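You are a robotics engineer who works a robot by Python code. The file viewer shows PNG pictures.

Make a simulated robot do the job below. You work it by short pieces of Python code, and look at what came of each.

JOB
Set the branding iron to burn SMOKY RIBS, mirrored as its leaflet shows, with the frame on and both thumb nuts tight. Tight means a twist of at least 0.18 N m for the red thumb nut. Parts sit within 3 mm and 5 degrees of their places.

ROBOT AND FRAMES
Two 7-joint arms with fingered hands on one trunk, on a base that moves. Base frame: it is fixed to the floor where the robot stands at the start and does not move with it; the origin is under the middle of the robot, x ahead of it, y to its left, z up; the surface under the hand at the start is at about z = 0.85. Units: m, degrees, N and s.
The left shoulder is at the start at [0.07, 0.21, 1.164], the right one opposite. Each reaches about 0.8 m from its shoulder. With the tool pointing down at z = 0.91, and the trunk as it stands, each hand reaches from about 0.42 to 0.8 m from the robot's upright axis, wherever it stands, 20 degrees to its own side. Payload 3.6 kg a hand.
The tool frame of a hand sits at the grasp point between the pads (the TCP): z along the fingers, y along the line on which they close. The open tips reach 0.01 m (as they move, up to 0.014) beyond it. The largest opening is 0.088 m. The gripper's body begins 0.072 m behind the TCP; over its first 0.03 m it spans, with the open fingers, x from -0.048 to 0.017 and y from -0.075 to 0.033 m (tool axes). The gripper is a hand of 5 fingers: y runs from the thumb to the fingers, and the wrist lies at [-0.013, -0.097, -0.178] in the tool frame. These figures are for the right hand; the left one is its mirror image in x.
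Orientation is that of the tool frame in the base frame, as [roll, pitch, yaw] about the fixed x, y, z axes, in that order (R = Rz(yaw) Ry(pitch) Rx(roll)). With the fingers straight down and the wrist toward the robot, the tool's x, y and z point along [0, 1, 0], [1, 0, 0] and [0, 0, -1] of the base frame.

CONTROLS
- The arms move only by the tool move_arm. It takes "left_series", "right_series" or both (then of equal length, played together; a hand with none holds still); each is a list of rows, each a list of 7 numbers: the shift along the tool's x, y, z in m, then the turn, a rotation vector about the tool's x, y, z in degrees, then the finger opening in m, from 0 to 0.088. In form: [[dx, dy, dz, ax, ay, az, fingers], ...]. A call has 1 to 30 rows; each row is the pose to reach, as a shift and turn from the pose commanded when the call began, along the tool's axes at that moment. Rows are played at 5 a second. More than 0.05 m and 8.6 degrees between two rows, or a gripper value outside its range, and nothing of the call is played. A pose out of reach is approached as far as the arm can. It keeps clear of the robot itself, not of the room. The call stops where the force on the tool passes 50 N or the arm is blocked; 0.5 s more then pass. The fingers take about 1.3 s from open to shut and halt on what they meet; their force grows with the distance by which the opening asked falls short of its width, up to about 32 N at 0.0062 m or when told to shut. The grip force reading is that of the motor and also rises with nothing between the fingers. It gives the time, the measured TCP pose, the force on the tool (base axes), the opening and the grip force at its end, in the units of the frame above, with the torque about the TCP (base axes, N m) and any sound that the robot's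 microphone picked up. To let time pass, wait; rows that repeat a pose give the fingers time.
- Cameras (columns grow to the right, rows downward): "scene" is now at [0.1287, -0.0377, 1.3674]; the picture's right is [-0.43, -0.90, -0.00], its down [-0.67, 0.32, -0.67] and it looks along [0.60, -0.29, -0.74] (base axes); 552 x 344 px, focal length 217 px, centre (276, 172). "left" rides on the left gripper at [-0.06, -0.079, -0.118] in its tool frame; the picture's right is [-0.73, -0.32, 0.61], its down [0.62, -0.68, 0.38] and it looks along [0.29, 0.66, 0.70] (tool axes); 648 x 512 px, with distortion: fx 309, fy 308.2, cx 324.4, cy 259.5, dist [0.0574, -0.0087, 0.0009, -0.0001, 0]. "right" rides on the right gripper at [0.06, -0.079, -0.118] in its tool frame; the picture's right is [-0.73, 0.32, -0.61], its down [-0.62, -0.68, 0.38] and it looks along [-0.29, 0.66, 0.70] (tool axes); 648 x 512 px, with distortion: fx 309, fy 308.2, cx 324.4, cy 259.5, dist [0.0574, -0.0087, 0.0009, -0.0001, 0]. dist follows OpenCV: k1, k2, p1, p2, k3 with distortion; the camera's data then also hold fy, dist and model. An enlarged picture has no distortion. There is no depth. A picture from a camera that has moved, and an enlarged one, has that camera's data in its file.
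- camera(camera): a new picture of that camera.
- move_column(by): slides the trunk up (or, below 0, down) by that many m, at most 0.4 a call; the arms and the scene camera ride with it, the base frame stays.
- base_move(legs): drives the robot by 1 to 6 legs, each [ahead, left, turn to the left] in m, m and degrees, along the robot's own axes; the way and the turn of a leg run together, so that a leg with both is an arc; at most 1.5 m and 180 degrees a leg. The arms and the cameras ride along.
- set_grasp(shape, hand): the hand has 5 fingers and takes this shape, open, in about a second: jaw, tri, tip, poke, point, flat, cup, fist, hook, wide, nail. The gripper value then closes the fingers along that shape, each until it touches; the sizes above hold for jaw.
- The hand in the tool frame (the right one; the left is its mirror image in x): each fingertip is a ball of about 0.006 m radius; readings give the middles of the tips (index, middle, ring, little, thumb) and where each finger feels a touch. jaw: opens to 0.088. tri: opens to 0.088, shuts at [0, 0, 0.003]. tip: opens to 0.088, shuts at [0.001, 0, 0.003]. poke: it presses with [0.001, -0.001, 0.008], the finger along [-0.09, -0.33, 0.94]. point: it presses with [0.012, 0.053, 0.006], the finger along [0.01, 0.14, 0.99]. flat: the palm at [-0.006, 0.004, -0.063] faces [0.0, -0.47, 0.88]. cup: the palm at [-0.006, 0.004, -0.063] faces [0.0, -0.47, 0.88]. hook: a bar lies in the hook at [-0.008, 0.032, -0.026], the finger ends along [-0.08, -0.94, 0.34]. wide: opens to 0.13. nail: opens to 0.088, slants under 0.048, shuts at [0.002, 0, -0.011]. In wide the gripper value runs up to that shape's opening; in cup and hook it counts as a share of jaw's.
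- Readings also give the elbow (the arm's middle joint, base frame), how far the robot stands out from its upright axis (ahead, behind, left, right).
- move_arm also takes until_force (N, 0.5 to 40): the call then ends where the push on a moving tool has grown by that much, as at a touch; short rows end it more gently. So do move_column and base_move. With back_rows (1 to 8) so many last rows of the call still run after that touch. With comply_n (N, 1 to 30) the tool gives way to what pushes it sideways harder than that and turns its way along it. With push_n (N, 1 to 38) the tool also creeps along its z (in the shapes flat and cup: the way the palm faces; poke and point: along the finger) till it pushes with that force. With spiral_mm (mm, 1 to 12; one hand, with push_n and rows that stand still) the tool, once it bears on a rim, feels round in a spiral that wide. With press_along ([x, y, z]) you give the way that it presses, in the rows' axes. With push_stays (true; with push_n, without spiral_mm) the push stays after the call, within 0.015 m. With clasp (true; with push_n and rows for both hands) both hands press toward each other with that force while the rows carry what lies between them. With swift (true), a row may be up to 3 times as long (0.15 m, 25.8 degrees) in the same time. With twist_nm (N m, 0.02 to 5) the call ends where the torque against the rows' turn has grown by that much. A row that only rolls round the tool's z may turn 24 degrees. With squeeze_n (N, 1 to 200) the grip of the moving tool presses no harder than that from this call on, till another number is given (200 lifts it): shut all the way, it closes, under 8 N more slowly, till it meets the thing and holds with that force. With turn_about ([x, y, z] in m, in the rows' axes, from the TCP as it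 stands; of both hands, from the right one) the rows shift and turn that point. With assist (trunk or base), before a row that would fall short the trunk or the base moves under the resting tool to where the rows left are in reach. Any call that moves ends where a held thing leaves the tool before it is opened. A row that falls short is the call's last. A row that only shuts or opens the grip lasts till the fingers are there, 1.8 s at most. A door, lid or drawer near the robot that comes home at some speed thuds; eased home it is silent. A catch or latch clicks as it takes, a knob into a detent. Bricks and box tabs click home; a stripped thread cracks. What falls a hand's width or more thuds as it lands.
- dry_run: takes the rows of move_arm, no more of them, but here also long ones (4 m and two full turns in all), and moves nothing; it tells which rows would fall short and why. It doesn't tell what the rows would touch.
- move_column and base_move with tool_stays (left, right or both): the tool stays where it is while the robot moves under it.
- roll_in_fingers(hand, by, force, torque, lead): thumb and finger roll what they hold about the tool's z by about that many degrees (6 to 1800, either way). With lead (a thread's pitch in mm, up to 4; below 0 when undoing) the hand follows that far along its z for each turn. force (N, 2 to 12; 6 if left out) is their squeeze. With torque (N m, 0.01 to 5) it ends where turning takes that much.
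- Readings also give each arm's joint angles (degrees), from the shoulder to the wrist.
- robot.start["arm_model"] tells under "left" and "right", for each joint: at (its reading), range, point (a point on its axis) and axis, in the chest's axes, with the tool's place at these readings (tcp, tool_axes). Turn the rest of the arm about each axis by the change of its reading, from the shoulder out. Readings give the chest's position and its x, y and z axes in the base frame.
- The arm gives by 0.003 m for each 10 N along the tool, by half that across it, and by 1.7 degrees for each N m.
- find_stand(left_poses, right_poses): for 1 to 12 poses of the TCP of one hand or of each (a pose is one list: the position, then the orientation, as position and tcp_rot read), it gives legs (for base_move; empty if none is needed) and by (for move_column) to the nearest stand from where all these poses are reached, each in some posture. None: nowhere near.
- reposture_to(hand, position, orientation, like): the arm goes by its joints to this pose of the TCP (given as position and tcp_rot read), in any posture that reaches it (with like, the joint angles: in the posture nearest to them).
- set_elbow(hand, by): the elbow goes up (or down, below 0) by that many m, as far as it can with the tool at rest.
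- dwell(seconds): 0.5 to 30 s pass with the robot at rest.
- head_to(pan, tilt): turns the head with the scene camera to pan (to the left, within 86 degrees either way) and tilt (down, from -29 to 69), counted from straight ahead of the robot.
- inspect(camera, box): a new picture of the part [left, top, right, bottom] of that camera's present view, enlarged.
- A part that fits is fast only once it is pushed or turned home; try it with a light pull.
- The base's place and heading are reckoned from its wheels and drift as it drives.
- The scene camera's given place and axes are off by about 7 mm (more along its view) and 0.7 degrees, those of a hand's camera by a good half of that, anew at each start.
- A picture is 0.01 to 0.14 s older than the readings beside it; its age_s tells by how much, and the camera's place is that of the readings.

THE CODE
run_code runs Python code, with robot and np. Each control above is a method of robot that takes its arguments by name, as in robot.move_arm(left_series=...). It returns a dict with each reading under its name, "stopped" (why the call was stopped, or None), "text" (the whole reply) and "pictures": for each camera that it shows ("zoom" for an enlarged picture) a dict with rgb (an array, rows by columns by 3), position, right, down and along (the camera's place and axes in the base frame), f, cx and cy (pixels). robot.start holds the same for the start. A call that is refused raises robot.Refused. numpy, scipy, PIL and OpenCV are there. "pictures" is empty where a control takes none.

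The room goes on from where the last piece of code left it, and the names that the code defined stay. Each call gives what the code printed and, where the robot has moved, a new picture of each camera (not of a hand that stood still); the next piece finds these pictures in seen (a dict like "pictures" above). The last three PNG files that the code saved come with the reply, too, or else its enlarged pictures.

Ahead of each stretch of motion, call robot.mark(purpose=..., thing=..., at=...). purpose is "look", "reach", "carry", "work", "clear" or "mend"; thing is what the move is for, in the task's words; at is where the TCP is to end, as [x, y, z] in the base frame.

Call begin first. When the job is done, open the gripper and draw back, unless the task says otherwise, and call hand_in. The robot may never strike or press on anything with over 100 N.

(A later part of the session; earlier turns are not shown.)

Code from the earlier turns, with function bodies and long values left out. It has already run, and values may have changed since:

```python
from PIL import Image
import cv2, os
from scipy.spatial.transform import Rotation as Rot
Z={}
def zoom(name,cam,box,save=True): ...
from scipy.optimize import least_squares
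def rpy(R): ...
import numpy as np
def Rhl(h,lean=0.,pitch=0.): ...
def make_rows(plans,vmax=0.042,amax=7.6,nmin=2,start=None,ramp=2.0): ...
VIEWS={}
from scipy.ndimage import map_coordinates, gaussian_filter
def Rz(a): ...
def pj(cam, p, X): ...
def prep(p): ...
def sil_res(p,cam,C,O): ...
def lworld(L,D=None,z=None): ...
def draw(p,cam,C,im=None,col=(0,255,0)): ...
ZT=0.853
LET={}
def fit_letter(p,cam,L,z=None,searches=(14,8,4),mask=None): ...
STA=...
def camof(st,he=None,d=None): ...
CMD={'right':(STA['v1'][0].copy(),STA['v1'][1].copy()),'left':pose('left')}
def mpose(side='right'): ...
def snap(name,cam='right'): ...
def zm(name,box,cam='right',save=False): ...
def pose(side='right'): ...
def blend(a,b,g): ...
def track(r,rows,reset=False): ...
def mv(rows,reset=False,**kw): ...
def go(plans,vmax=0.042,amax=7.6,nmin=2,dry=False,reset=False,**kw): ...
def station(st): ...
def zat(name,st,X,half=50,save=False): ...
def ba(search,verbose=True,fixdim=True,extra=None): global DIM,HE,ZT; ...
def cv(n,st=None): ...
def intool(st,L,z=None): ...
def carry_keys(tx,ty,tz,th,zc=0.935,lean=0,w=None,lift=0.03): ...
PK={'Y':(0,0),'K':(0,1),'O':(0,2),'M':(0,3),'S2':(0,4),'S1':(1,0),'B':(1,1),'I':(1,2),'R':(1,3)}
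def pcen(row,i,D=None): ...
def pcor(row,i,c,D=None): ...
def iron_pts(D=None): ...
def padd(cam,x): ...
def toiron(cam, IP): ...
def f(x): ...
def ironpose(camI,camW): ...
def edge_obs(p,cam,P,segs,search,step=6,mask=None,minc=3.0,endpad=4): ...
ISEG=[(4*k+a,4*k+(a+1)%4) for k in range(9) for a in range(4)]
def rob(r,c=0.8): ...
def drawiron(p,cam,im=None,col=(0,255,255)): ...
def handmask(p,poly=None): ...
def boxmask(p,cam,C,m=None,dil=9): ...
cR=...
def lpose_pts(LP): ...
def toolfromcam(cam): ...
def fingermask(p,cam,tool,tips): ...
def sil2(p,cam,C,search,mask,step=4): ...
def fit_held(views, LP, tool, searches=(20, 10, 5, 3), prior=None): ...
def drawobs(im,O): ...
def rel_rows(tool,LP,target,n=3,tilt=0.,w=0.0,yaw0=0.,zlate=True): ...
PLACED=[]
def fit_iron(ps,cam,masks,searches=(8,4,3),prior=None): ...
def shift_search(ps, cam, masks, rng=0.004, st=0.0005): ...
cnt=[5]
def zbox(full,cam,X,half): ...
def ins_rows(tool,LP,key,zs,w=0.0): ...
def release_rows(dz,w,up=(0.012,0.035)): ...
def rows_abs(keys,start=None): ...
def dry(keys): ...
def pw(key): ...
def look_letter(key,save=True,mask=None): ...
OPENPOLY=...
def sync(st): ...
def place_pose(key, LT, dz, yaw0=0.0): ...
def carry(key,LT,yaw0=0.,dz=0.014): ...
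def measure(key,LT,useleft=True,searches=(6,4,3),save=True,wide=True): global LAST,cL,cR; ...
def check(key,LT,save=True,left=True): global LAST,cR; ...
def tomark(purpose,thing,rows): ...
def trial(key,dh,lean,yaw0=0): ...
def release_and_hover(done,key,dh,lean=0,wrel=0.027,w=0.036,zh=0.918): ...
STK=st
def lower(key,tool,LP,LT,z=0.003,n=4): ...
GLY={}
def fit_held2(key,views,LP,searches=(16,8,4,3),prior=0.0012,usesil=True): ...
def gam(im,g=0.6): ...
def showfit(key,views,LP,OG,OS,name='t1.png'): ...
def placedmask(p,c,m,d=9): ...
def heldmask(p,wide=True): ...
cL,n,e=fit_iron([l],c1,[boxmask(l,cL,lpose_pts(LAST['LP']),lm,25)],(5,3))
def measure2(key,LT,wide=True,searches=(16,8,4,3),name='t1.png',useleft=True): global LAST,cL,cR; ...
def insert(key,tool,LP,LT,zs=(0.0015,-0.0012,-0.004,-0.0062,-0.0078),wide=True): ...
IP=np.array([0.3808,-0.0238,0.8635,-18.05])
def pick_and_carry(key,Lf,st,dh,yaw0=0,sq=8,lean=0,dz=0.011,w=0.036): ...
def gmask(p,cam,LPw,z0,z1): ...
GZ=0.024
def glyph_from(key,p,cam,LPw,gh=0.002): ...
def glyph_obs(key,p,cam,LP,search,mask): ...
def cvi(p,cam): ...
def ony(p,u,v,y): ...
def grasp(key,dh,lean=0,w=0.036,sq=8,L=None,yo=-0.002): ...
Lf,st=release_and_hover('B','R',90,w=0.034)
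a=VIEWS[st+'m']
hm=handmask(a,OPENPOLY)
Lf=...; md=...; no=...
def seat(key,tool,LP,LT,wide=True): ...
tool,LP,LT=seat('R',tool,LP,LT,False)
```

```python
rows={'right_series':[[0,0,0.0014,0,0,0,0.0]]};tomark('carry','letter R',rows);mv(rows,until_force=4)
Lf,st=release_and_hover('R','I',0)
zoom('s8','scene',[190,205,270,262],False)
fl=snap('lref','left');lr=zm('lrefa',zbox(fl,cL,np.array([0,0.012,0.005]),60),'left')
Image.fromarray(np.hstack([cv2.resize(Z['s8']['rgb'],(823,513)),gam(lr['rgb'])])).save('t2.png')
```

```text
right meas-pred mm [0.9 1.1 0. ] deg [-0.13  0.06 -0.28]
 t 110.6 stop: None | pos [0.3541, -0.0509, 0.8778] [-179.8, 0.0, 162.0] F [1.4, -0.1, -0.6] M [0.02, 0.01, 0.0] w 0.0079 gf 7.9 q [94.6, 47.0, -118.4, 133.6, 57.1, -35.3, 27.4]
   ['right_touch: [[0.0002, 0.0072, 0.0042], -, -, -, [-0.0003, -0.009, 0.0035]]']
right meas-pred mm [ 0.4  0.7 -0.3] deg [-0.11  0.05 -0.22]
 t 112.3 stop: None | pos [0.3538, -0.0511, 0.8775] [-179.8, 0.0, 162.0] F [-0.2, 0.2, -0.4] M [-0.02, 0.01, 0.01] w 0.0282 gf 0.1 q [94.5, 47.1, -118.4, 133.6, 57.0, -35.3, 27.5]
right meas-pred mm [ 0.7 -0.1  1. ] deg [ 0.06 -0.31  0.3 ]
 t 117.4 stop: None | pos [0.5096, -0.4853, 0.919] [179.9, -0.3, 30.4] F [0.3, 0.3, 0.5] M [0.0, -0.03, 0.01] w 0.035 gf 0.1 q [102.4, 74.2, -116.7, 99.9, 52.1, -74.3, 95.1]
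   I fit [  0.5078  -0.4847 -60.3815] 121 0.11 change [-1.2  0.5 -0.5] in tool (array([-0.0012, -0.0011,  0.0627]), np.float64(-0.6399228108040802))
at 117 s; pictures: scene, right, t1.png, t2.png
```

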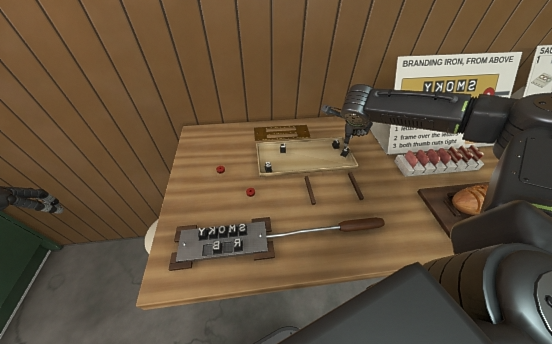

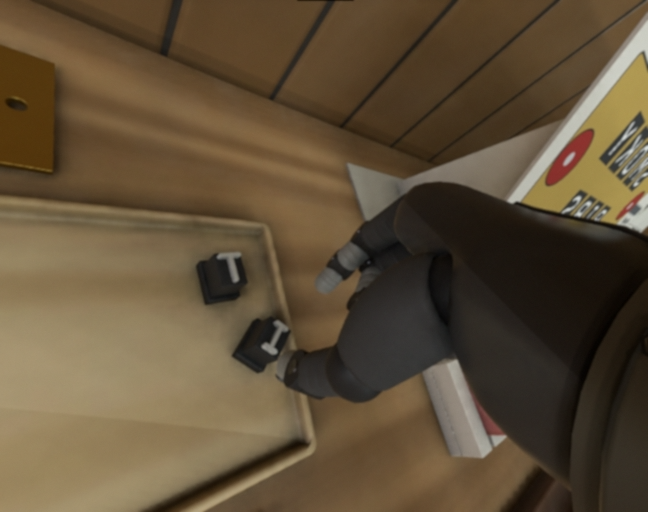

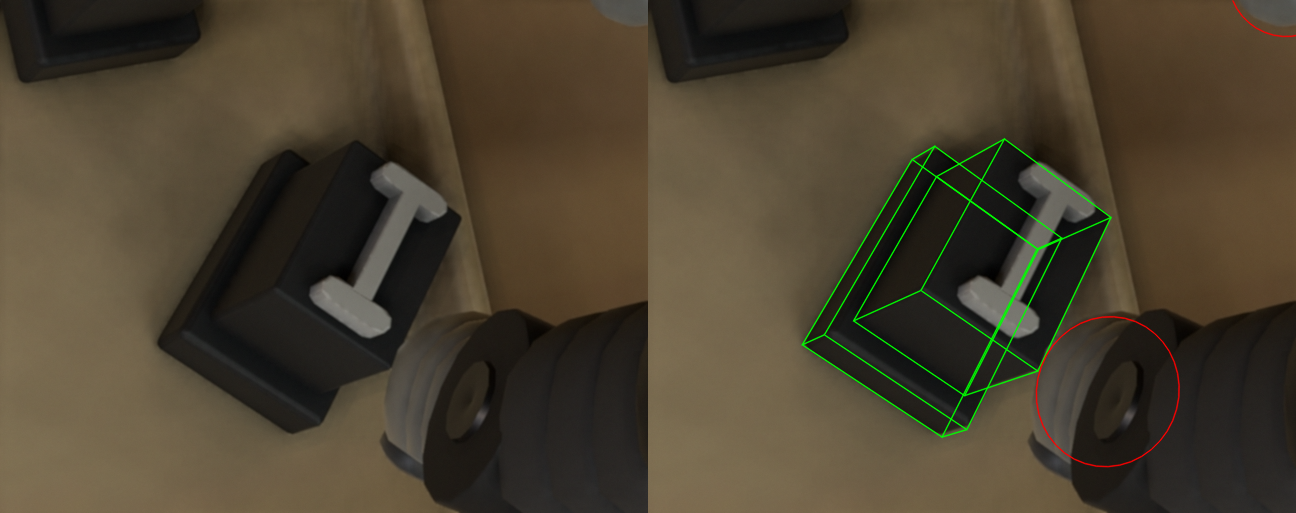

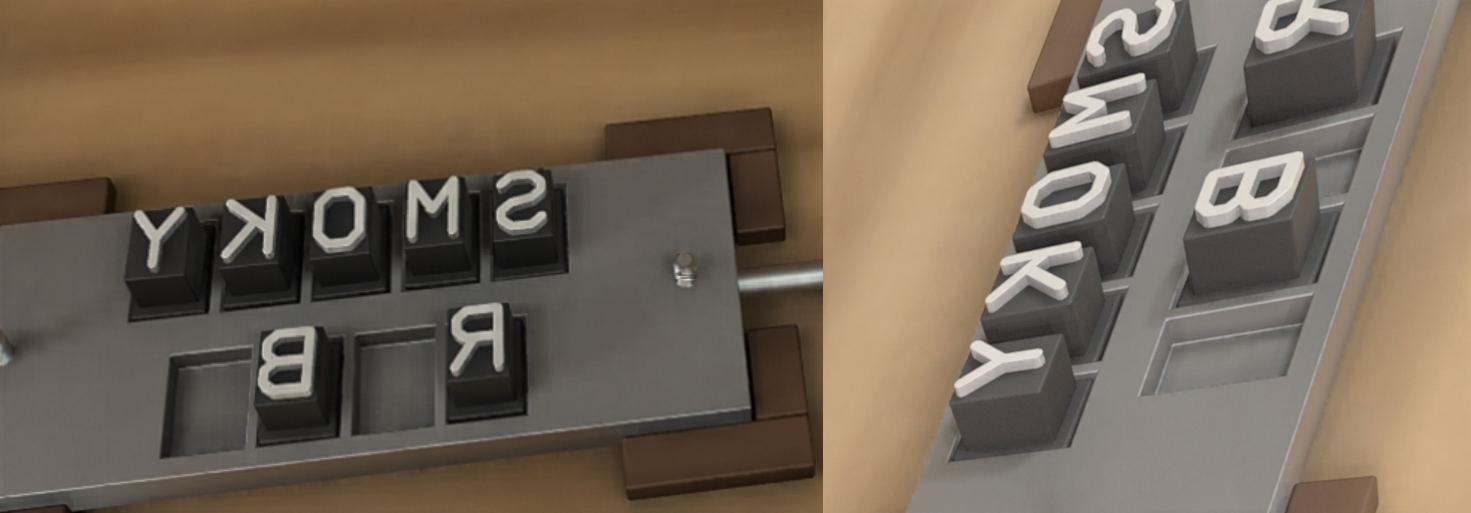

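```python
STI=st;LfI=Lf
glyph_from('Y',VIEWS['w8m'],camof('w8'),(np.r_[LET['Y'][:2],ZT],Rz(LET['Y'][2])))
glyph_from('M',VIEWS['v3m'],camof('v3'),(np.r_[LET['M'][:2],ZT],Rz(LET['M'][2])))
glyph_from('K',VIEWS[STK+'m'],camof(STK),(np.r_[LET['K'][:2],ZT],Rz(LET['K'][2])))
ZP=-0.0073
PP={k:np.zeros(3) for k in PLACED}
def ppose(k,x=None,z=None):
    x=PP[k] if x is None else x
    return (pcen(*PK[k])+[x[0],x[1],ZP if z is None else z],Rz(x[2]))
# a right-camera view with the far row and the empty near row
cands=[n for n in VIEWS if n.endswith('w') and n[0]=='w'];print(cands)
def stn(n): return n[:-1]
sel=[n for n in cands if abs(STA[stn(n)][0][1]+0.077)<0.004][-1];print(sel)
pr=VIEWS[sel];c0=toiron(camof(stn(sel)),IP);keep=PLACED[:];PLACED[:]=['M','Y','K','O','S2']
m=placedmask(pr,c0,handmask(pr),17);cr,n,e=fit_iron([pr],shift_search([pr],c0,[m]),[m]);print(n,e);PLACED[:]=keep
m=placedmask(lr,cL,np.zeros(lr['rgb'].shape[:2],np.uint8),15);cl,n,e=fit_iron([lr],shift_search([lr],cL,[m],0.003),[m],(5,3));print(n,e)
for sr in (8,4,3):
    OB=[]
    for k in PLACED:
        OB.append((k,lr,1,glyph_obs(k,lr,cl,ppose(k),sr,None)))
        if k in('Y','K','O','M'): OB.append((k,pr,0,glyph_obs(k,pr,cr,ppose(k),sr,None)))
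    OB=[o for o in OB if len(o[3])]
    OI=[edge_obs(pr,cr,iron_pts(),ISEG,3,mask=placedmask(pr,cr,handmask(pr),17)),edge_obs(lr,cl,iron_pts(),ISEG,3,mask=m)]
    def f(x):
        cs=[padd(cr,x[1:7]),padd(cl,x[7:13])];X=dict(zip(PLACED,x[13:].reshape(-1,3)));r=[]
        for k,p,j,G in OB:
            Lp=ppose(k,X[k],x[0]);r.append(((G[:,3:5]-pj(cs[j],p,G[:,:3]@Lp[1].T+Lp[0]))*G[:,5:7]).sum(1))
        r+=[sil_res(p,c,iron_pts(),O) for p,c,O in zip((pr,lr),cs,OI)]
        return np.r_[rob(np.concatenate(r)),(x[13:].reshape(-1,3)/[0.0004,0.0004,1]).ravel(),x[4:7]/0.002,x[10:13]/0.002]
    s=least_squares(f,np.r_[ZP,np.zeros(12),np.concatenate([PP[k] for k in PLACED])],x_scale=np.r_[.001,[.001]*12,np.tile([.001,.001,2],len(PLACED))])
    ZP=s.x[0];cr=padd(cr,s.x[1:7]);cl=padd(cl,s.x[7:13]);PP=dict(zip(PLACED,s.x[13:].reshape(-1,3)))
print(ZP,{k:np.round(v*[1000,1000,1],2) for k,v in PP.items()},np.sqrt(np.mean(s.fun**2)))
cL=cl
def drawgl(p,c,im):
    for k in PP:
        Lp=ppose(k);P=GLY[k]['P']
        for u in pj(c,p,np.c_[P[:,:2],np.full(len(P),GZ+0.002)]@Lp[1].T+Lp[0]):
            if abs(u).max()<3000: cv2.circle(im,(int(round(u[0])),int(round(u[1]))),1,(255,0,255),-1)
    return im
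Image.fromarray(np.hstack([drawgl(p,c,drawiron(p,c,gam(p['rgb']))) for p,c in((pr,cr),(lr,cl))])).save('t1.png')
def fit_iron(ps,cam,masks,searches=(6,4,3),gmasks=None):
    c0=cam
    for sr in searches:
        OB=[(p,edge_obs(p,cam,iron_pts(),ISEG,sr,mask=m,step=8)) for p,m in zip(ps,masks)] if masks is not None else [];OB=[o for o in OB if len(o[1])]
        OG=[]
        for j,p in enumerate(ps):
            for k in PP:
                Lp=ppose(k);G=glyph_obs(k,p,cam,Lp,sr,None)
                if len(G) and gmasks is not None: G=G[gmasks[j][G[:,4].astype(int),G[:,3].astype(int)]==0]
                if len(G)>15: OG.append((p,G[:,:3]@Lp[1].T+Lp[0],G))
        def f(x):
            c=padd(cam,x);r=[sil_res(p,c,iron_pts(),O) for p,O in OB]+[((G[:,3:5]-pj(c,p,X))*G[:,5:7]).sum(1) for p,X,G in OG]
            return np.r_[rob(np.concatenate(r),0.8 if sr<=4 else 2.),(c[0]-c0[0])/0.002,Rot.from_matrix(c[1]@c0[1].T).as_rotvec()/np.radians(0.15)]
        s=least_squares(f,np.zeros(6),x_scale=[.001]*3+[.005]*3);cam=padd(cam,s.x)
    return cam,len(s.fun),np.sqrt(np.mean(s.fun**2))
def shift_search(ps,cam,masks,rng=0.004,st=0.0005,gmasks=None):
    P=iron_pts();S=np.concatenate([P[a]+np.linspace(.1,.9,8)[:,None]*(P[b]-P[a]) for a,b in ISEG]);best=None
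    SGl=[]
    for k in PP:
        Lp=ppose(k);Q=GLY[k]['P'][::3];c=Lp[1].T@(cam[0]-Lp[0]);SGl.append(np.c_[Q[:,:2],np.where(Q[:,2:4]@c[:2]>0,GZ,GZ+0.002)]@Lp[1].T+Lp[0])
    SGl=np.concatenate(SGl);sel=[]
    for j,p in enumerate(ps):
        prep(p)
        if 'gm' not in p:
            l=gaussian_filter(np.log(p['lum']+10),1.0);gy,gx=np.gradient(l);p['gm']=np.minimum(np.hypot(gx,gy),0.06)
        o=[]
        for Sx,m in ((S,None if masks is None else masks[j]),(SGl,None if gmasks is None else gmasks[j])):
            if m is None: continue
            uv=pj(cam,p,Sx);H,W=m.shape;ii=np.where((uv[:,0]>25)&(uv[:,1]>25)&(uv[:,0]<W-25)&(uv[:,1]<H-25))[0]
            md=cv2.dilate(m,np.ones((15,15),np.uint8));o.append(Sx[ii[md[uv[ii,1].astype(int),uv[ii,0].astype(int)]==0]])
        sel.append(np.concatenate(o))
    for dx in np.arange(-rng,rng+1e-9,st):
        for dy in np.arange(-rng,rng+1e-9,st):
            c=(cam[0]+[dx,dy,0],cam[1]);sc=sum(map_coordinates(p['gm'],pj(c,p,Sx).T[::-1],order=1).sum() for p,Sx in zip(ps,sel) if len(Sx))*(1-0.1*(dx*dx+dy*dy)/rng**2)
            if best is None or sc>best[0]:best=(sc,c)
    return best[1]
def measure2(key,LT,wide=True,searches=(16,8,4,3),name='t1.png',useleft=True):
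    global cR,cL,LAST
    cnt[0]+=1;st='w%d'%cnt[0];full=station(st);cam=toiron(camof(st),IP)
    a=zm(st+'m',[245,270,383,380]);b=zm(st+'w',zbox(full,cam,pcen(*PK[key])*[0,1,0]+[0,0.015,0.005],105))
    tool=toolfromcam(cam);LP=(tool[0]+tool[1]@LT[0],tool[1]@LT[1])
    gms=[boxmask(p,cam,lpose_pts(LP),handmask(p),25) for p in(a,b)];ms=[placedmask(p,cam,g,17) for p,g in zip((a,b),gms)]
    c1=shift_search([b],cam,[ms[1]],gmasks=[gms[1]]);cR,n,e=fit_iron([a,b],c1,ms,gmasks=gms)
    print('  right iron fit',n,round(e,2),'cam shift',np.round((cR[0]-cam[0])*1000,1),'iron',*ironpose(cR,camof(st)))
    tool=toolfromcam(cR);LP=(tool[0]+tool[1]@LT[0],tool[1]@LT[1])
    print('  by in-hand pose: rel pocket',np.round((LP[0]-pcen(*PK[key]))*1000,2),'rpy',np.round(rpy(LP[1]),1))
    views=[(a,cR,placedmask(a,cR,heldmask(a,wide)))]
    if useleft:
        fl=snap(st+'L','left');l=zm(st+'l',zbox(fl,cL,pcen(*PK[key])*[0.3,1,0]+[0,0.005,0.006],52),'left')
        fm=fingermask(l,cL,tool,full['tips']);lm=placedmask(l,cL,fm);m=boxmask(l,cL,lpose_pts(LP),lm,25);gm=boxmask(l,cL,lpose_pts(LP),fm,25)
        c1=shift_search([l],cL,[m],0.002,gmasks=[gm]);c2,n,e=fit_iron([l],c1,[m],(5,3),gmasks=[gm]);print('  left iron fit',n,round(e,2),np.round((c2[0]-cL[0])*1000,1));cL=c2
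        views.append((l,cL,lm))
    if LP[0][2]<0.001:
        for i,(p,c,m) in enumerate(views): views[i]=(p,c,boxmask(p,c,lpose_pts(LP)[:8],m,21))
    LP,OG,OS=fit_held2(key,views,LP,searches)
    LT=(tool[1].T@(LP[0]-tool[0]),tool[1].T@LP[1])
    print('  letter rel pocket mm',np.round((LP[0]-pcen(*PK[key]))*1000,2),'rpy',np.round(rpy(LP[1]),1),'in tool',np.round(LT[0]*1000,1))
    showfit(key,views,LP,OG,OS,name);LAST=dict(tool=tool,LP=LP,LT=LT,st=st,views=views)
    return tool,LP,LT
```

```text
glyph extent mm -8.85 8.8 -6.7 6.85
  glyph extent mm -8.95 8.75 -7.35 6.95
  glyph extent mm -8.75 9.0 -6.85 6.9
['w6w', 'w7w', 'w10w', 'w11w', 'w12w', 'w15w', 'w16w', 'w17w', 'w18w', 'w21w', 'w22w', 'w25w', 'w26w', 'w27w', 'w28w', 'w31w', 'w32w', 'w33w', 'w34w', 'w37w', 'w38w', 'w39w']
w28w
274 0.3568476701010205
169 0.3552957023230612
-0.00715642983378667 {'M': array([ 0.16, -0.21, -1.27]), 'Y': array([-0.17, -0.06, -0.46]), 'K': array([ 0.35,  0.02, -0.92]), 'O': array([0.22, 0.52, 0.47]), 'S2': array([-0.52,  0.02,  0.14]), 'B': array([ 0.06, -0.26, -0.83]), 'R': array([0.23, 0.22, 0.42])} 0.6688837553513285
at 117 s; pictures: t1.png
```

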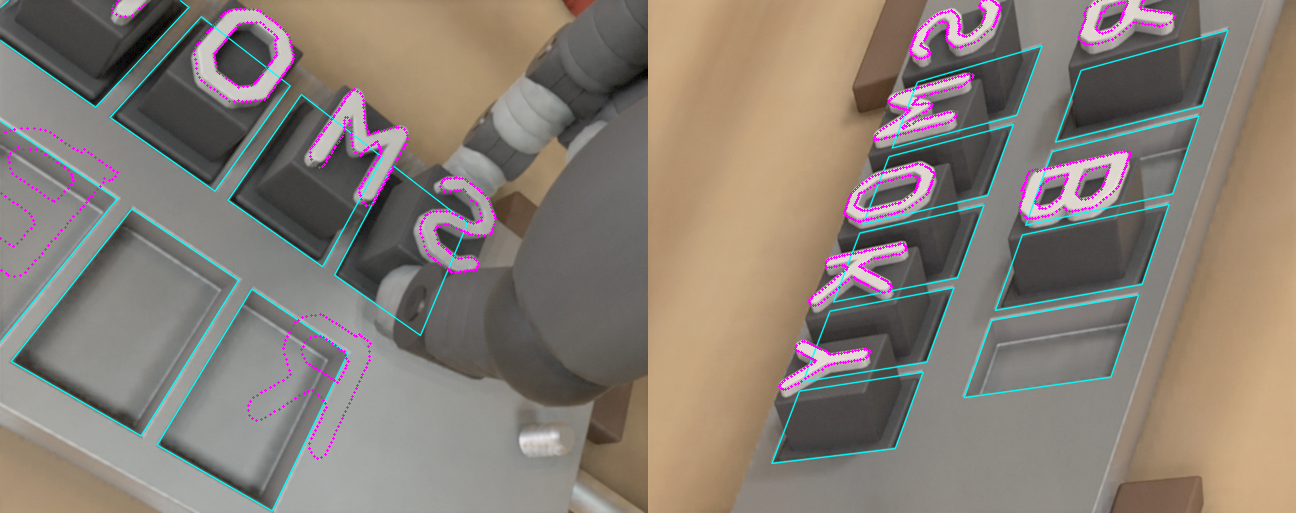

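```python
ZT0=ZT
def grasp(key,dh,lean=0,w=0.036,sq=8,L=None,yo=-0.0012,hz=0.0188):
    L=LET[key] if L is None else L;h=(L[2]+dh+180)%360-180;R=Rhl(h,lean)
    g=np.array([L[0],L[1],ZT+hz])-R@[0.0005,yo,0.003];p0=CMD['right'][0]
    robot.mark(purpose='reach',thing='letter '+key[0],at=[float(x) for x in g])
    hi=max(0.0,p0[2]-g[2]);rows=make_rows({'right':[(0.5,g[0],g[1],g[2]+min(0.03,hi*0.6),h,lean,w),(1,None,None,g[2],None,None,None)]},vmax=0.022)
    rows['right_series'].append(rows['right_series'][-1][:6]+[0.0])
    r=mv(rows,squeeze_n=sq)
    cnt[0]+=1;st='w%d'%cnt[0];full=station(st);a=zm(st+'m',[245,270,383,380])
    cam=camof(st);tool=toolfromcam(cam);tp=full['tips'];yc=(tp[0,1]+tp[4,1])/2-0.001
    c=tool[0]+tool[1]@[0.0008,yc,0.003];LP=(np.array([c[0],c[1],ZT]),Rz(L[2]))
    views=[(a,cam,heldmask(a,abs(dh)%180==0))];LP,OG,OS=fit_held2(key,views,LP,(22,12,6,4,3),prior=0.0007)
    LT=(tool[1].T@(LP[0]-tool[0]),tool[1].T@LP[1]);print('  in tool',np.round(LT[0]*1000,1),'letter rpy',np.round(rpy(LP[1]),1),'was',round(L[2],1))
    Image.fromarray(np.hstack([gam(a['rgb']),drawobs(draw(a,cam,lpose_pts(LP),gam(a['rgb'])),OS[0])])).save('t1.png')
    return LT
out=pick_and_carry('I',LfI,STI,0,dz=0.012)
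if out: tool,LP,LT=out
```

```text
glyph extent mm -9.1 8.9 -4.65 4.6
right meas-pred mm [0.7 0.2 0.5] deg [ 0.01 -0.22  0.38]
 t 120.4 stop: None | pos [0.5086, -0.4858, 0.8781] [179.9, -0.2, 30.0] F [0.4, 0.1, 0.1] M [0.02, 0.0, 0.04] w 0.0163 gf 8.3 q [96.7, 72.4, -117.7, 97.7, 49.3, -69.9, 99.8]
   ['right_touch: [[0.0011, 0.0114, 0.0033], -, -, -, [-0.0001, -0.0086, 0.003]]']
  fit n [75] [105] rms 0.55 sd [0.02 0.08 0.12] [0.12 0.08 0.12]
  in tool [ 0.7  0.4 20.7] letter rpy [  0.1   0.3 -58.5] was -60.4
to [ 0.3582 -0.0299  0.8962] -19.71202761388429 0
15 rows: every row is in reach
right meas-pred mm [ 1.4  1.  -0.7] deg [0.03 0.09 0.01]
 t 124.9 stop: None | pos [0.3596, -0.0289, 0.8955] [-179.9, 0.0, 70.3] F [0.4, 0.5, 0.6] M [0.03, -0.02, -0.04] w 0.0167 gf 7.9 q [116.4, 1.4, -128.9, 133.4, 64.1, -77.2, 155.0]
   ['right_touch: [[0.0012, 0.0105, 0.0033], -, -, -, [0.0004, -0.0091, 0.0015]]']
  right iron fit 694 0.73 cam shift [ 1.2 -0.9  0.2] iron [ 0.3805 -0.0238  0.8641] [ -0.2169  -0.415  -18.2742]
  by in-hand pose: rel pocket [ 0.87  0.35 11.26] rpy [0.2 0.8 0.2]
  left iron fit 629 0.77 [0.2 1.6 0.2]
  fit n [71, 73] [72, 31] rms 0.79 sd [0.04 0.03 0.06] [0.09 0.09 0.12]
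  letter rel pocket mm [ 0.82  1.15 11.45] rpy [ 0.1  1.4 -1.4] in tool [ 1.5  0.4 20.5]
at 125 s; pictures: scene, right, t2.png, t1.png
```

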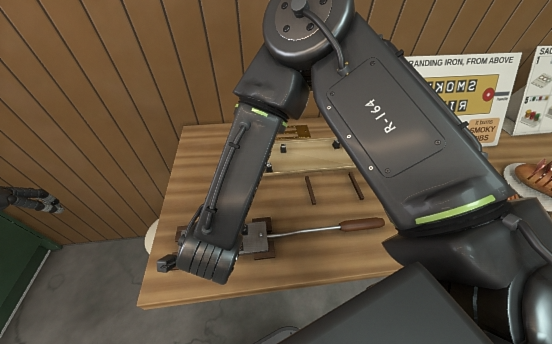

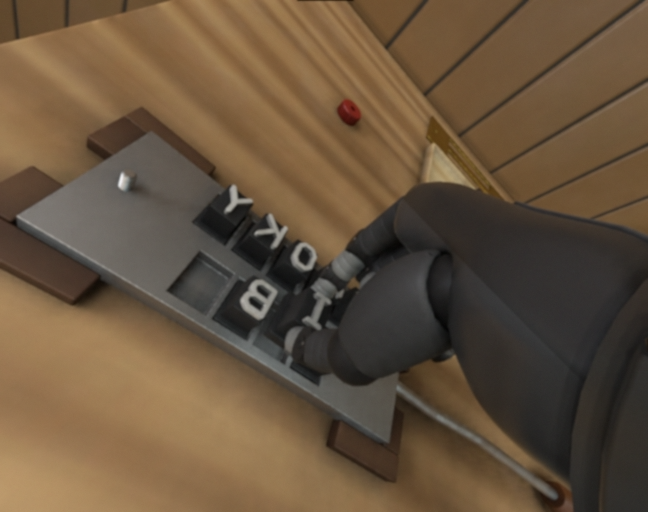

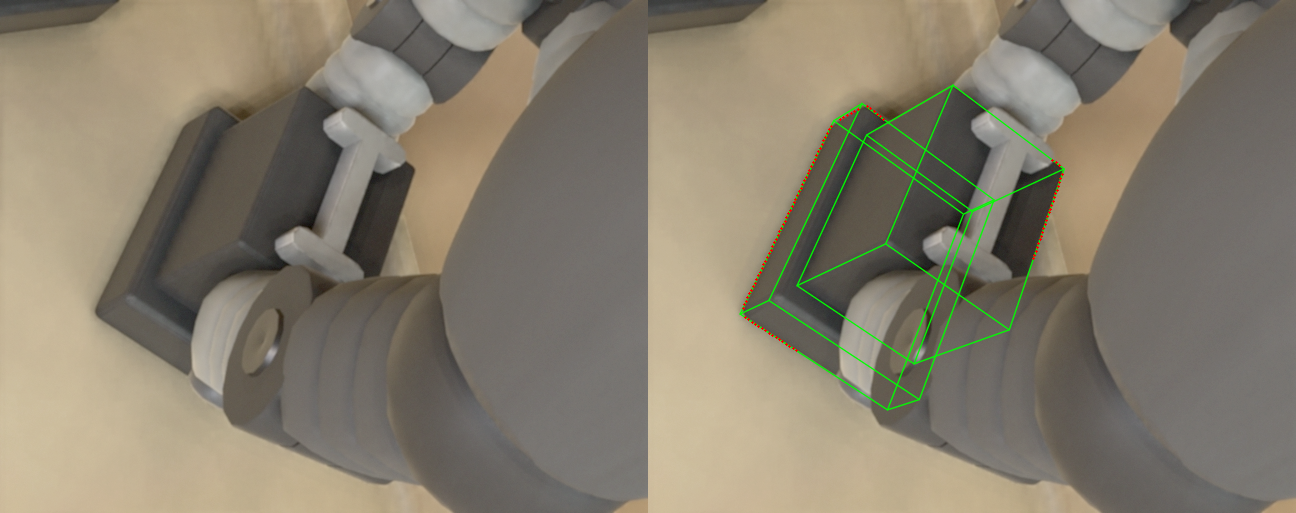

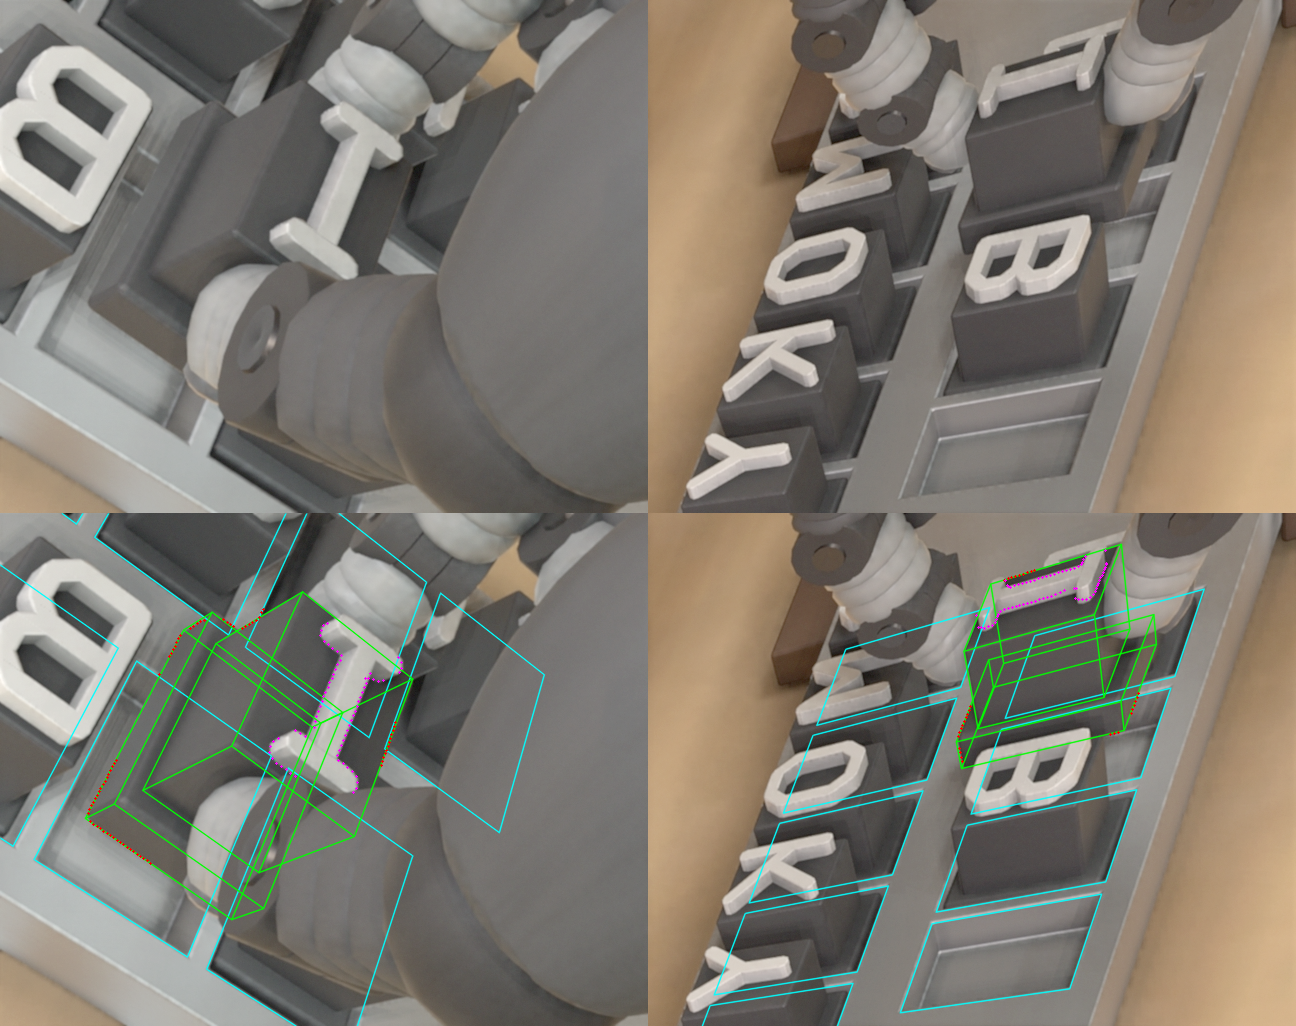

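```python
LPa=(LP[0]-[0.0003,0.0003,0],LP[1]);ta=(tool[0]-[0.0003,0.0003,0],tool[1])
tool,LP,LT=insert('I',ta,LPa,LT,(0.008,0.0045,0.0015,-0.0012,-0.004,-0.006,-0.0075))
```

```text
right meas-pred mm [ 0.5 -0.2  0.8] deg [-0.09  0.32  0.23]
 t 126.6 stop: None | pos [0.3584, -0.0307, 0.8779] [-179.7, 0.2, 71.9] F [-1.4, 0.5, 0.3] M [0.01, -0.02, 0.0] w 0.0174 gf 8.4 q [113.6, 0.4, -131.3, 132.8, 60.1, -77.0, 156.0]
   ['right_touch: [[0.0012, 0.0116, 0.0035], -, -, -, [0.0018, -0.009, 0.002]]']
  right iron fit 550 0.75 cam shift [ 0.3 -1.2 -0.4] iron [ 0.3809 -0.0235  0.8644] [ -0.1282  -0.2415 -18.3818]
  by in-hand pose: rel pocket [-0.08 -0.43 -7.23] rpy [-0.1  1.3  0.2]
  left iron fit 563 0.76 [-0.2  0.3 -0.6]
  fit n [73, 84] [26, 0] rms 0.82 sd [0.11 0.09 0.07] [0.23 0.2  0.17]
  letter rel pocket mm [ 0.1  -0.58 -7.08] rpy [-0.4  1.8 -0.1] in tool [ 1.3  0.6 20.3]
at 127 s; pictures: scene, right, t1.png
```

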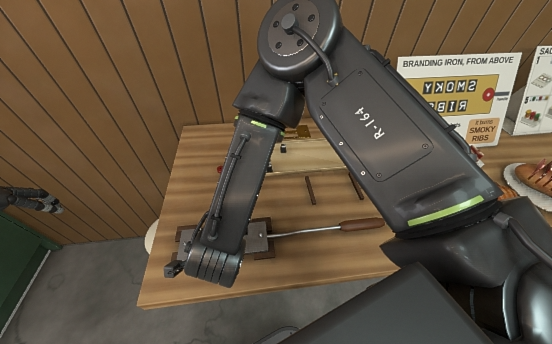

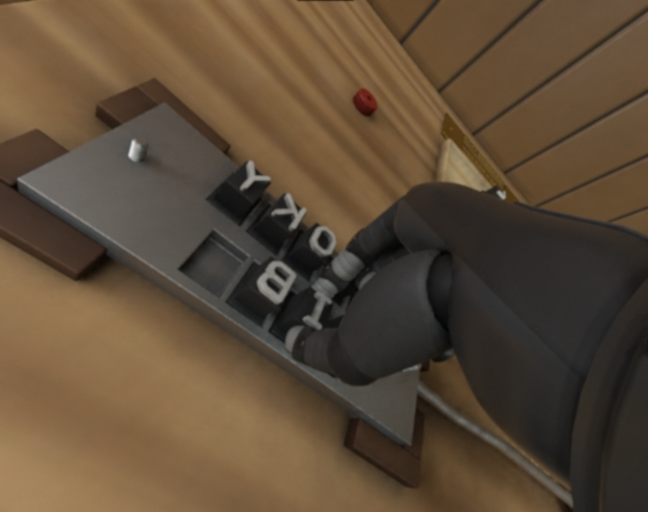

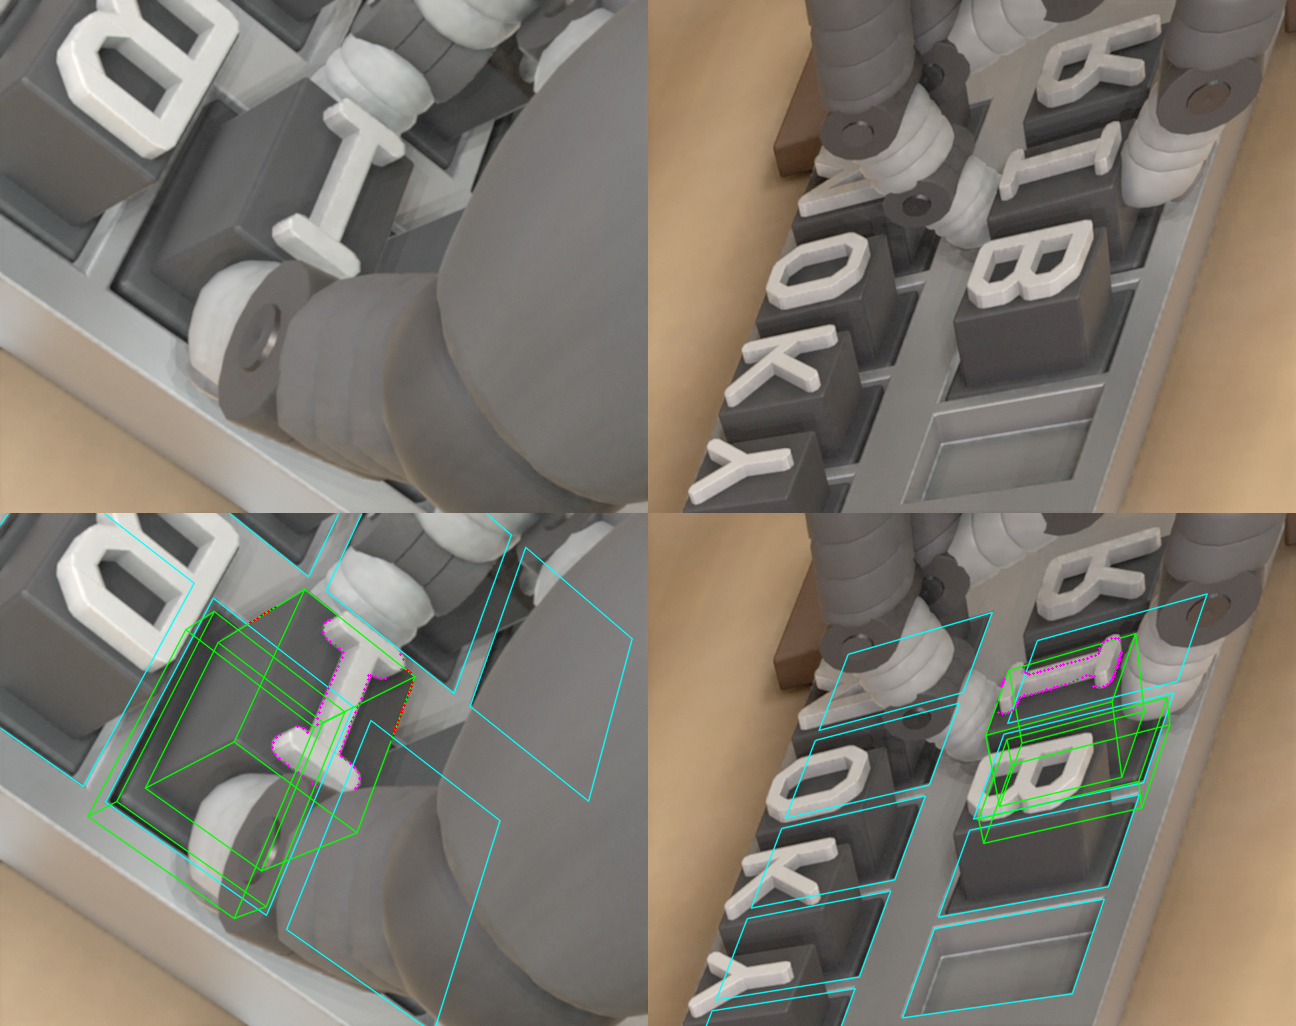

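```python
Lf,st=release_and_hover('I','S1',0,wrel=0.0245)
zoom('s8','scene',[190,205,270,262],False);Image.fromarray(Z['s8']['rgb']).save('t2.png')
```

```text
right meas-pred mm [0.  0.2 0.2] deg [0.02 0.23 0.18]
 t 128.0 stop: None | pos [0.358, -0.0303, 0.8774] [-179.7, 0.1, 71.9] F [0.9, -0.2, 0.1] M [0.0, -0.01, -0.01] w 0.025 gf 0.0 q [113.5, 0.3, -131.2, 132.7, 60.1, -77.1, 156.1]
right meas-pred mm [-0.5 -1.5  0.5] deg [ 0.06 -0.21  0.07]
 t 131.3 stop: None | pos [0.5516, -0.2207, 0.9185] [179.8, -0.1, 79.6] F [0.6, 0.1, -0.8] M [0.0, -0.01, -0.01] w 0.0346 gf 0.2 q [107.7, 48.8, -125.6, 110.9, 51.8, -57.5, 88.8]
   S1 fit [  0.5524  -0.2191 -10.5758] 125 0.49 change [ 0.3  0.1 -0.1] in tool (array([ 0.0008, -0.    ,  0.0626]), np.float64(-0.13577204654629327))
at 131 s; pictures: scene, right, t1.png, t2.png
```

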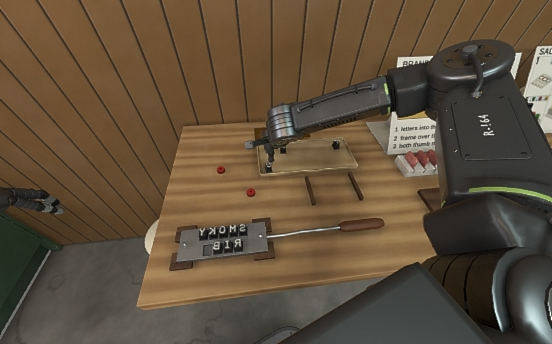

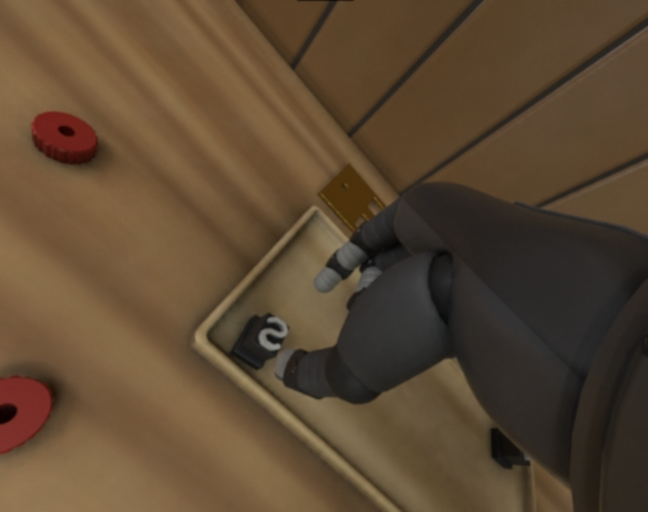

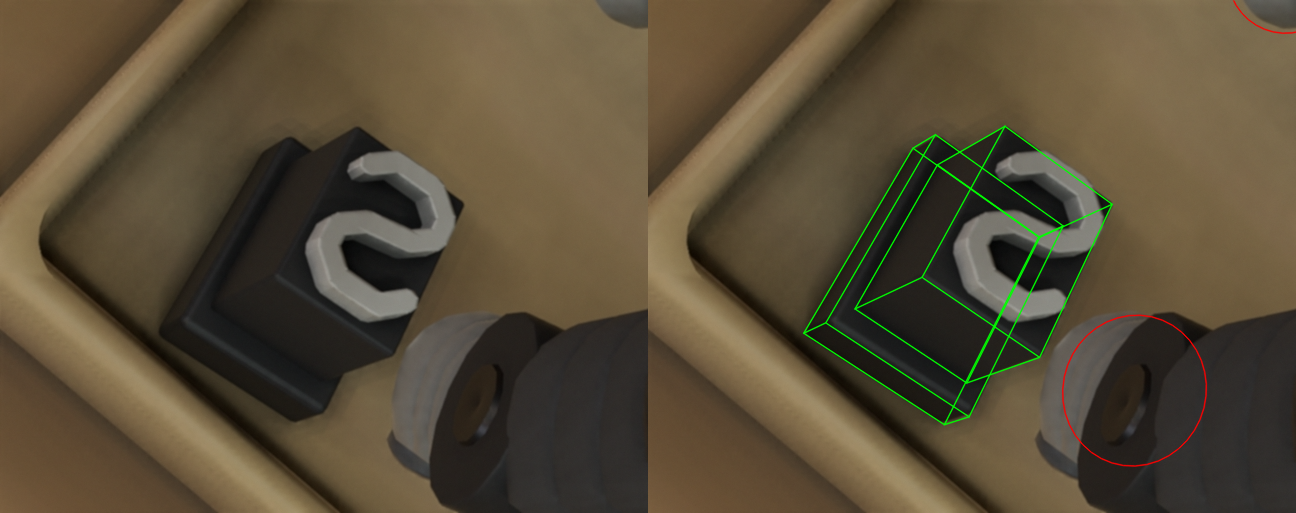

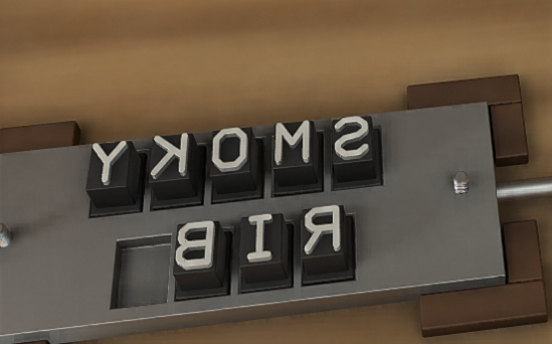

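```python
ST1=st;zm(st+'n',[20,95,115,180]);zm(st+'f',[300,150,400,240])
out=pick_and_carry('S1',Lf,st,0,dz=0.012)
if out: tool,LP,LT=out
```

```text
glyph extent mm -9.05 9.05 -7.0 6.95
right meas-pred mm [0.2 2.4 0.5] deg [ 0.06 -0.21  0.18]
 t 134.2 stop: None | pos [0.5537, -0.2175, 0.8781] [179.8, -0.1, 79.6] F [-0.9, 0.0, 0.1] M [-0.01, 0.01, 0.03] w 0.0168 gf 8.3 q [99.5, 48.2, -122.5, 108.4, 45.7, -57.0, 91.0]
   ['right_touch: [[0.0012, 0.0092, 0.0033], -, -, -, [0.0, -0.0112, 0.0024]]']
  fit n [92] [99] rms 0.68 sd [0.08 0.07 0.17] [0.09 0.11 0.12]
  in tool [-1.4 -1.  22.3] letter rpy [  0.8   0.1 -10.6] was -10.6
to [0.3752 0.0176 0.8978] -17.92394464704975 0
11 rows: every row is in reach
right meas-pred mm [-0.5  2.4 -1.3] deg [ 0.1  -0.03  0.02]
 t 137.7 stop: None | pos [0.3747, 0.02, 0.8965] [-180.0, -0.1, 72.1] F [0.4, 1.1, -0.8] M [0.0, -0.01, 0.01] w 0.0164 gf 8.1 q [111.3, -1.9, -123.5, 124.0, 65.8, -80.1, 147.9]
   ['right_touch: [[0.0002, 0.0084, 0.0038], -, -, -, [0.0005, -0.0108, 0.0022]]']
  right iron fit 176 0.66 cam shift [ 0.2  0.7 -1.9] iron [ 0.3809 -0.0241  0.8654] [  0.0562  -0.0355 -17.8789]
  by in-hand pose: rel pocket [-0.79  1.16  9.51] rpy [ 0.7  0.2 -0.1]
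  left iron fit 233 0.67 [-0.7  0.   0.1]
  fit n [106, 101] [94, 60] rms 0.70 sd [0.04 0.02 0.04] [0.07 0.08 0.11]
  letter rel pocket mm [-0.82  1.57  9.86] rpy [ 0.7 -0.2  0.1] in tool [-1.  -1.  21.9]
at 138 s; pictures: scene, right, t2.png, t1.png
```

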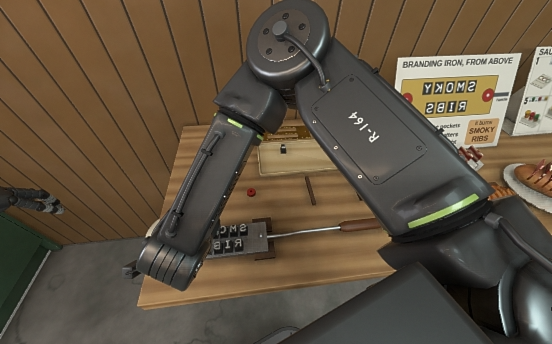

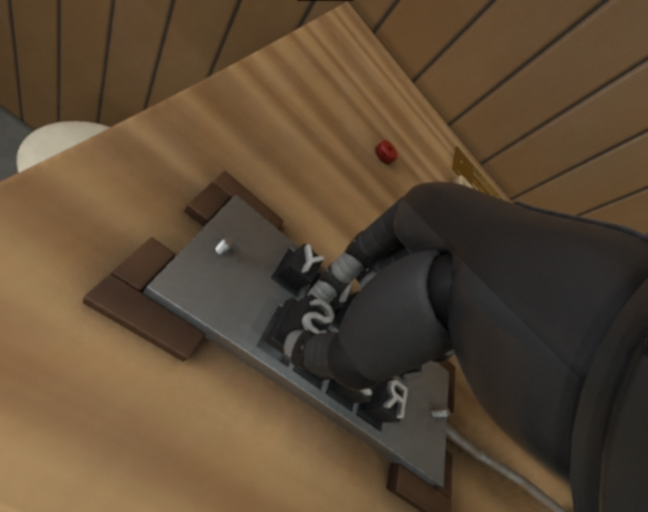

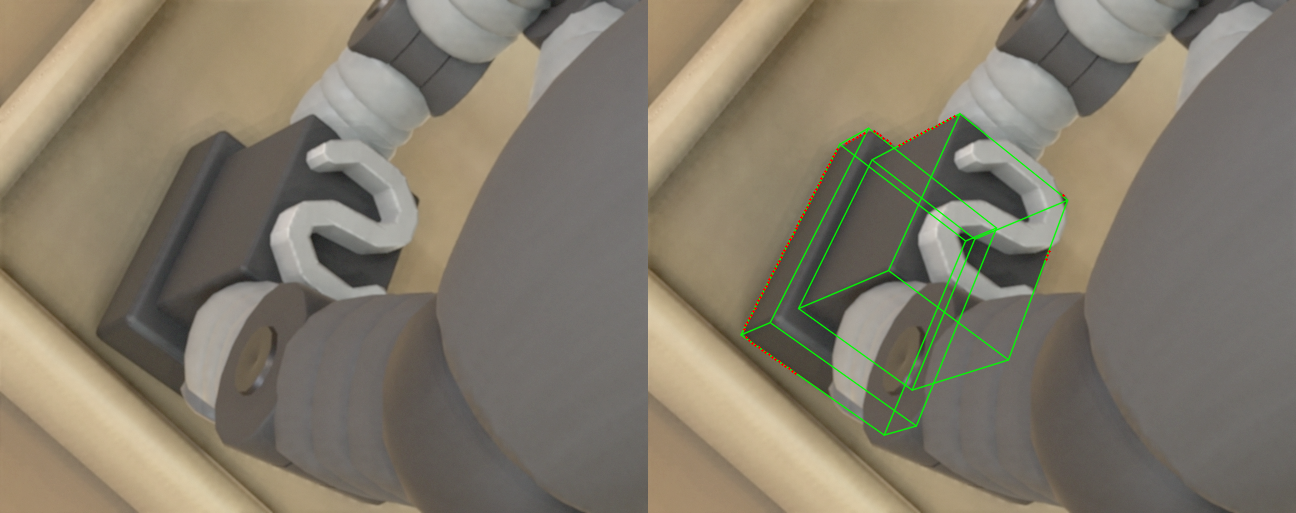

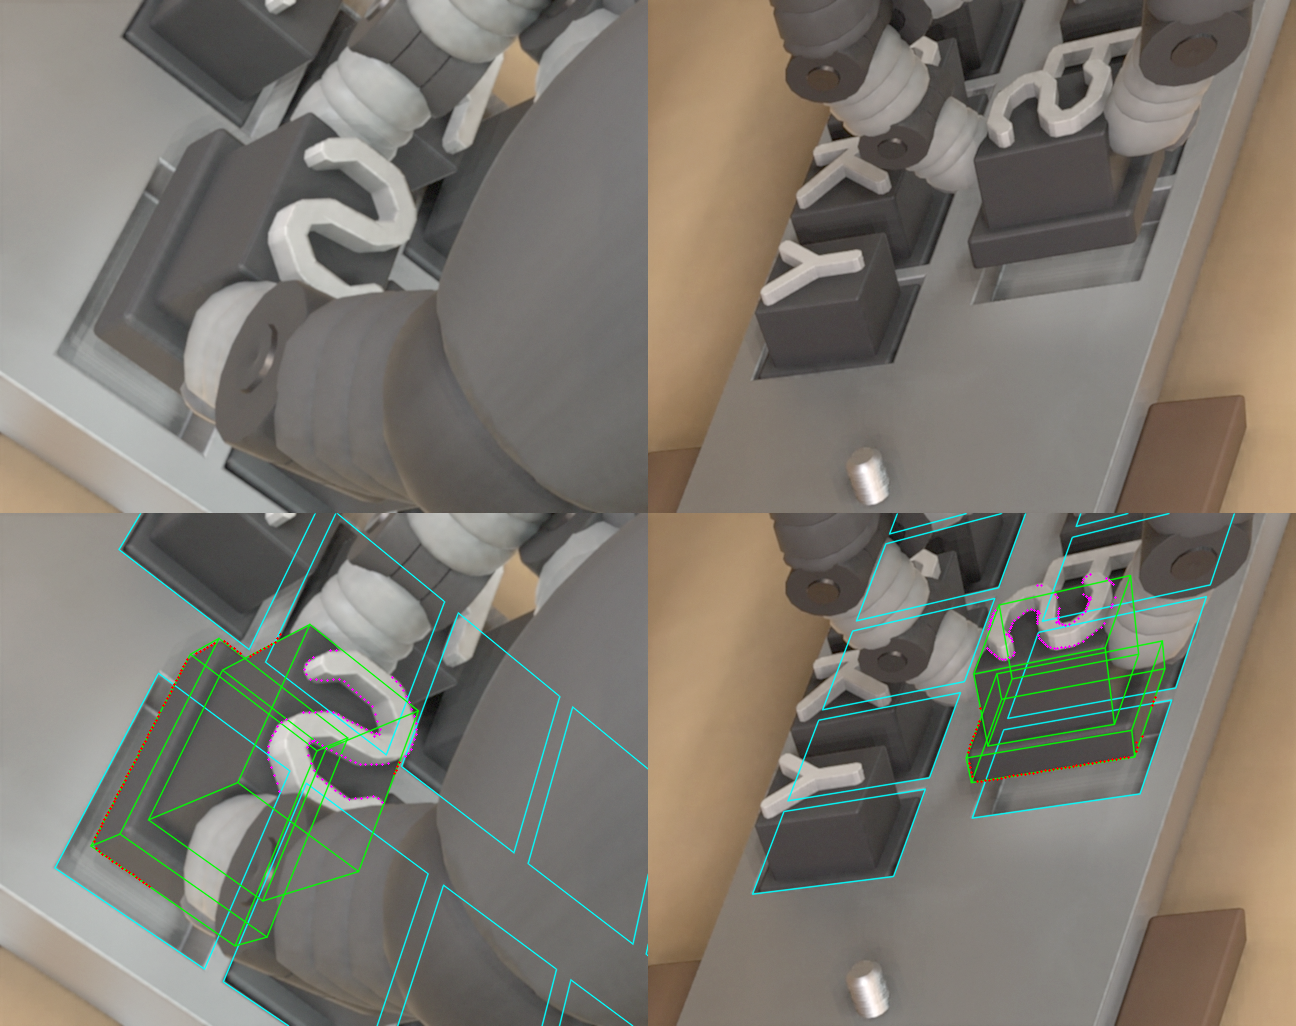

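```python
d=np.array([0.0003,0.0006,0]);tool,LP,LT=insert('S1',(tool[0]-d,tool[1]),(LP[0]-d,LP[1]),LT,(0.007,0.004,0.0015,-0.0012,-0.004,-0.006,-0.0076))
```

```text
right meas-pred mm [-0.3  0.6  0.7] deg [ 0.08 -0.02  0.11]
 t 139.4 stop: None | pos [0.3756, 0.0174, 0.8808] [-180.0, -0.1, 72.1] F [0.3, -0.4, -1.0] M [0.01, 0.0, -0.03] w 0.0164 gf 7.7 q [108.4, -2.1, -125.0, 123.2, 63.0, -80.7, 148.8]
   ['right_touch: [[0.0001, 0.0094, 0.0026], -, -, -, [0.0003, -0.0107, 0.0031]]']
  right iron fit 91 0.64 cam shift [-0.6 -0.4 -1.4] iron [ 0.3814 -0.0236  0.8648] [  0.1091  -0.0594 -18.1903]
  by in-hand pose: rel pocket [ 0.08 -0.51 -6.42] rpy [ 0.6 -0.2  0.4]
  left iron fit 266 0.77 [ 0.7 -1.1 -0.2]
  fit n [99, 108] [17, 0] rms 0.74 sd [0.11 0.1  0.05] [0.22 0.22 0.21]
  letter rel pocket mm [-0.21 -0.52 -6.52] rpy [0.7 0.6 0.4] in tool [-1.  -1.3 22. ]
at 139 s; pictures: scene, right, t1.png
```

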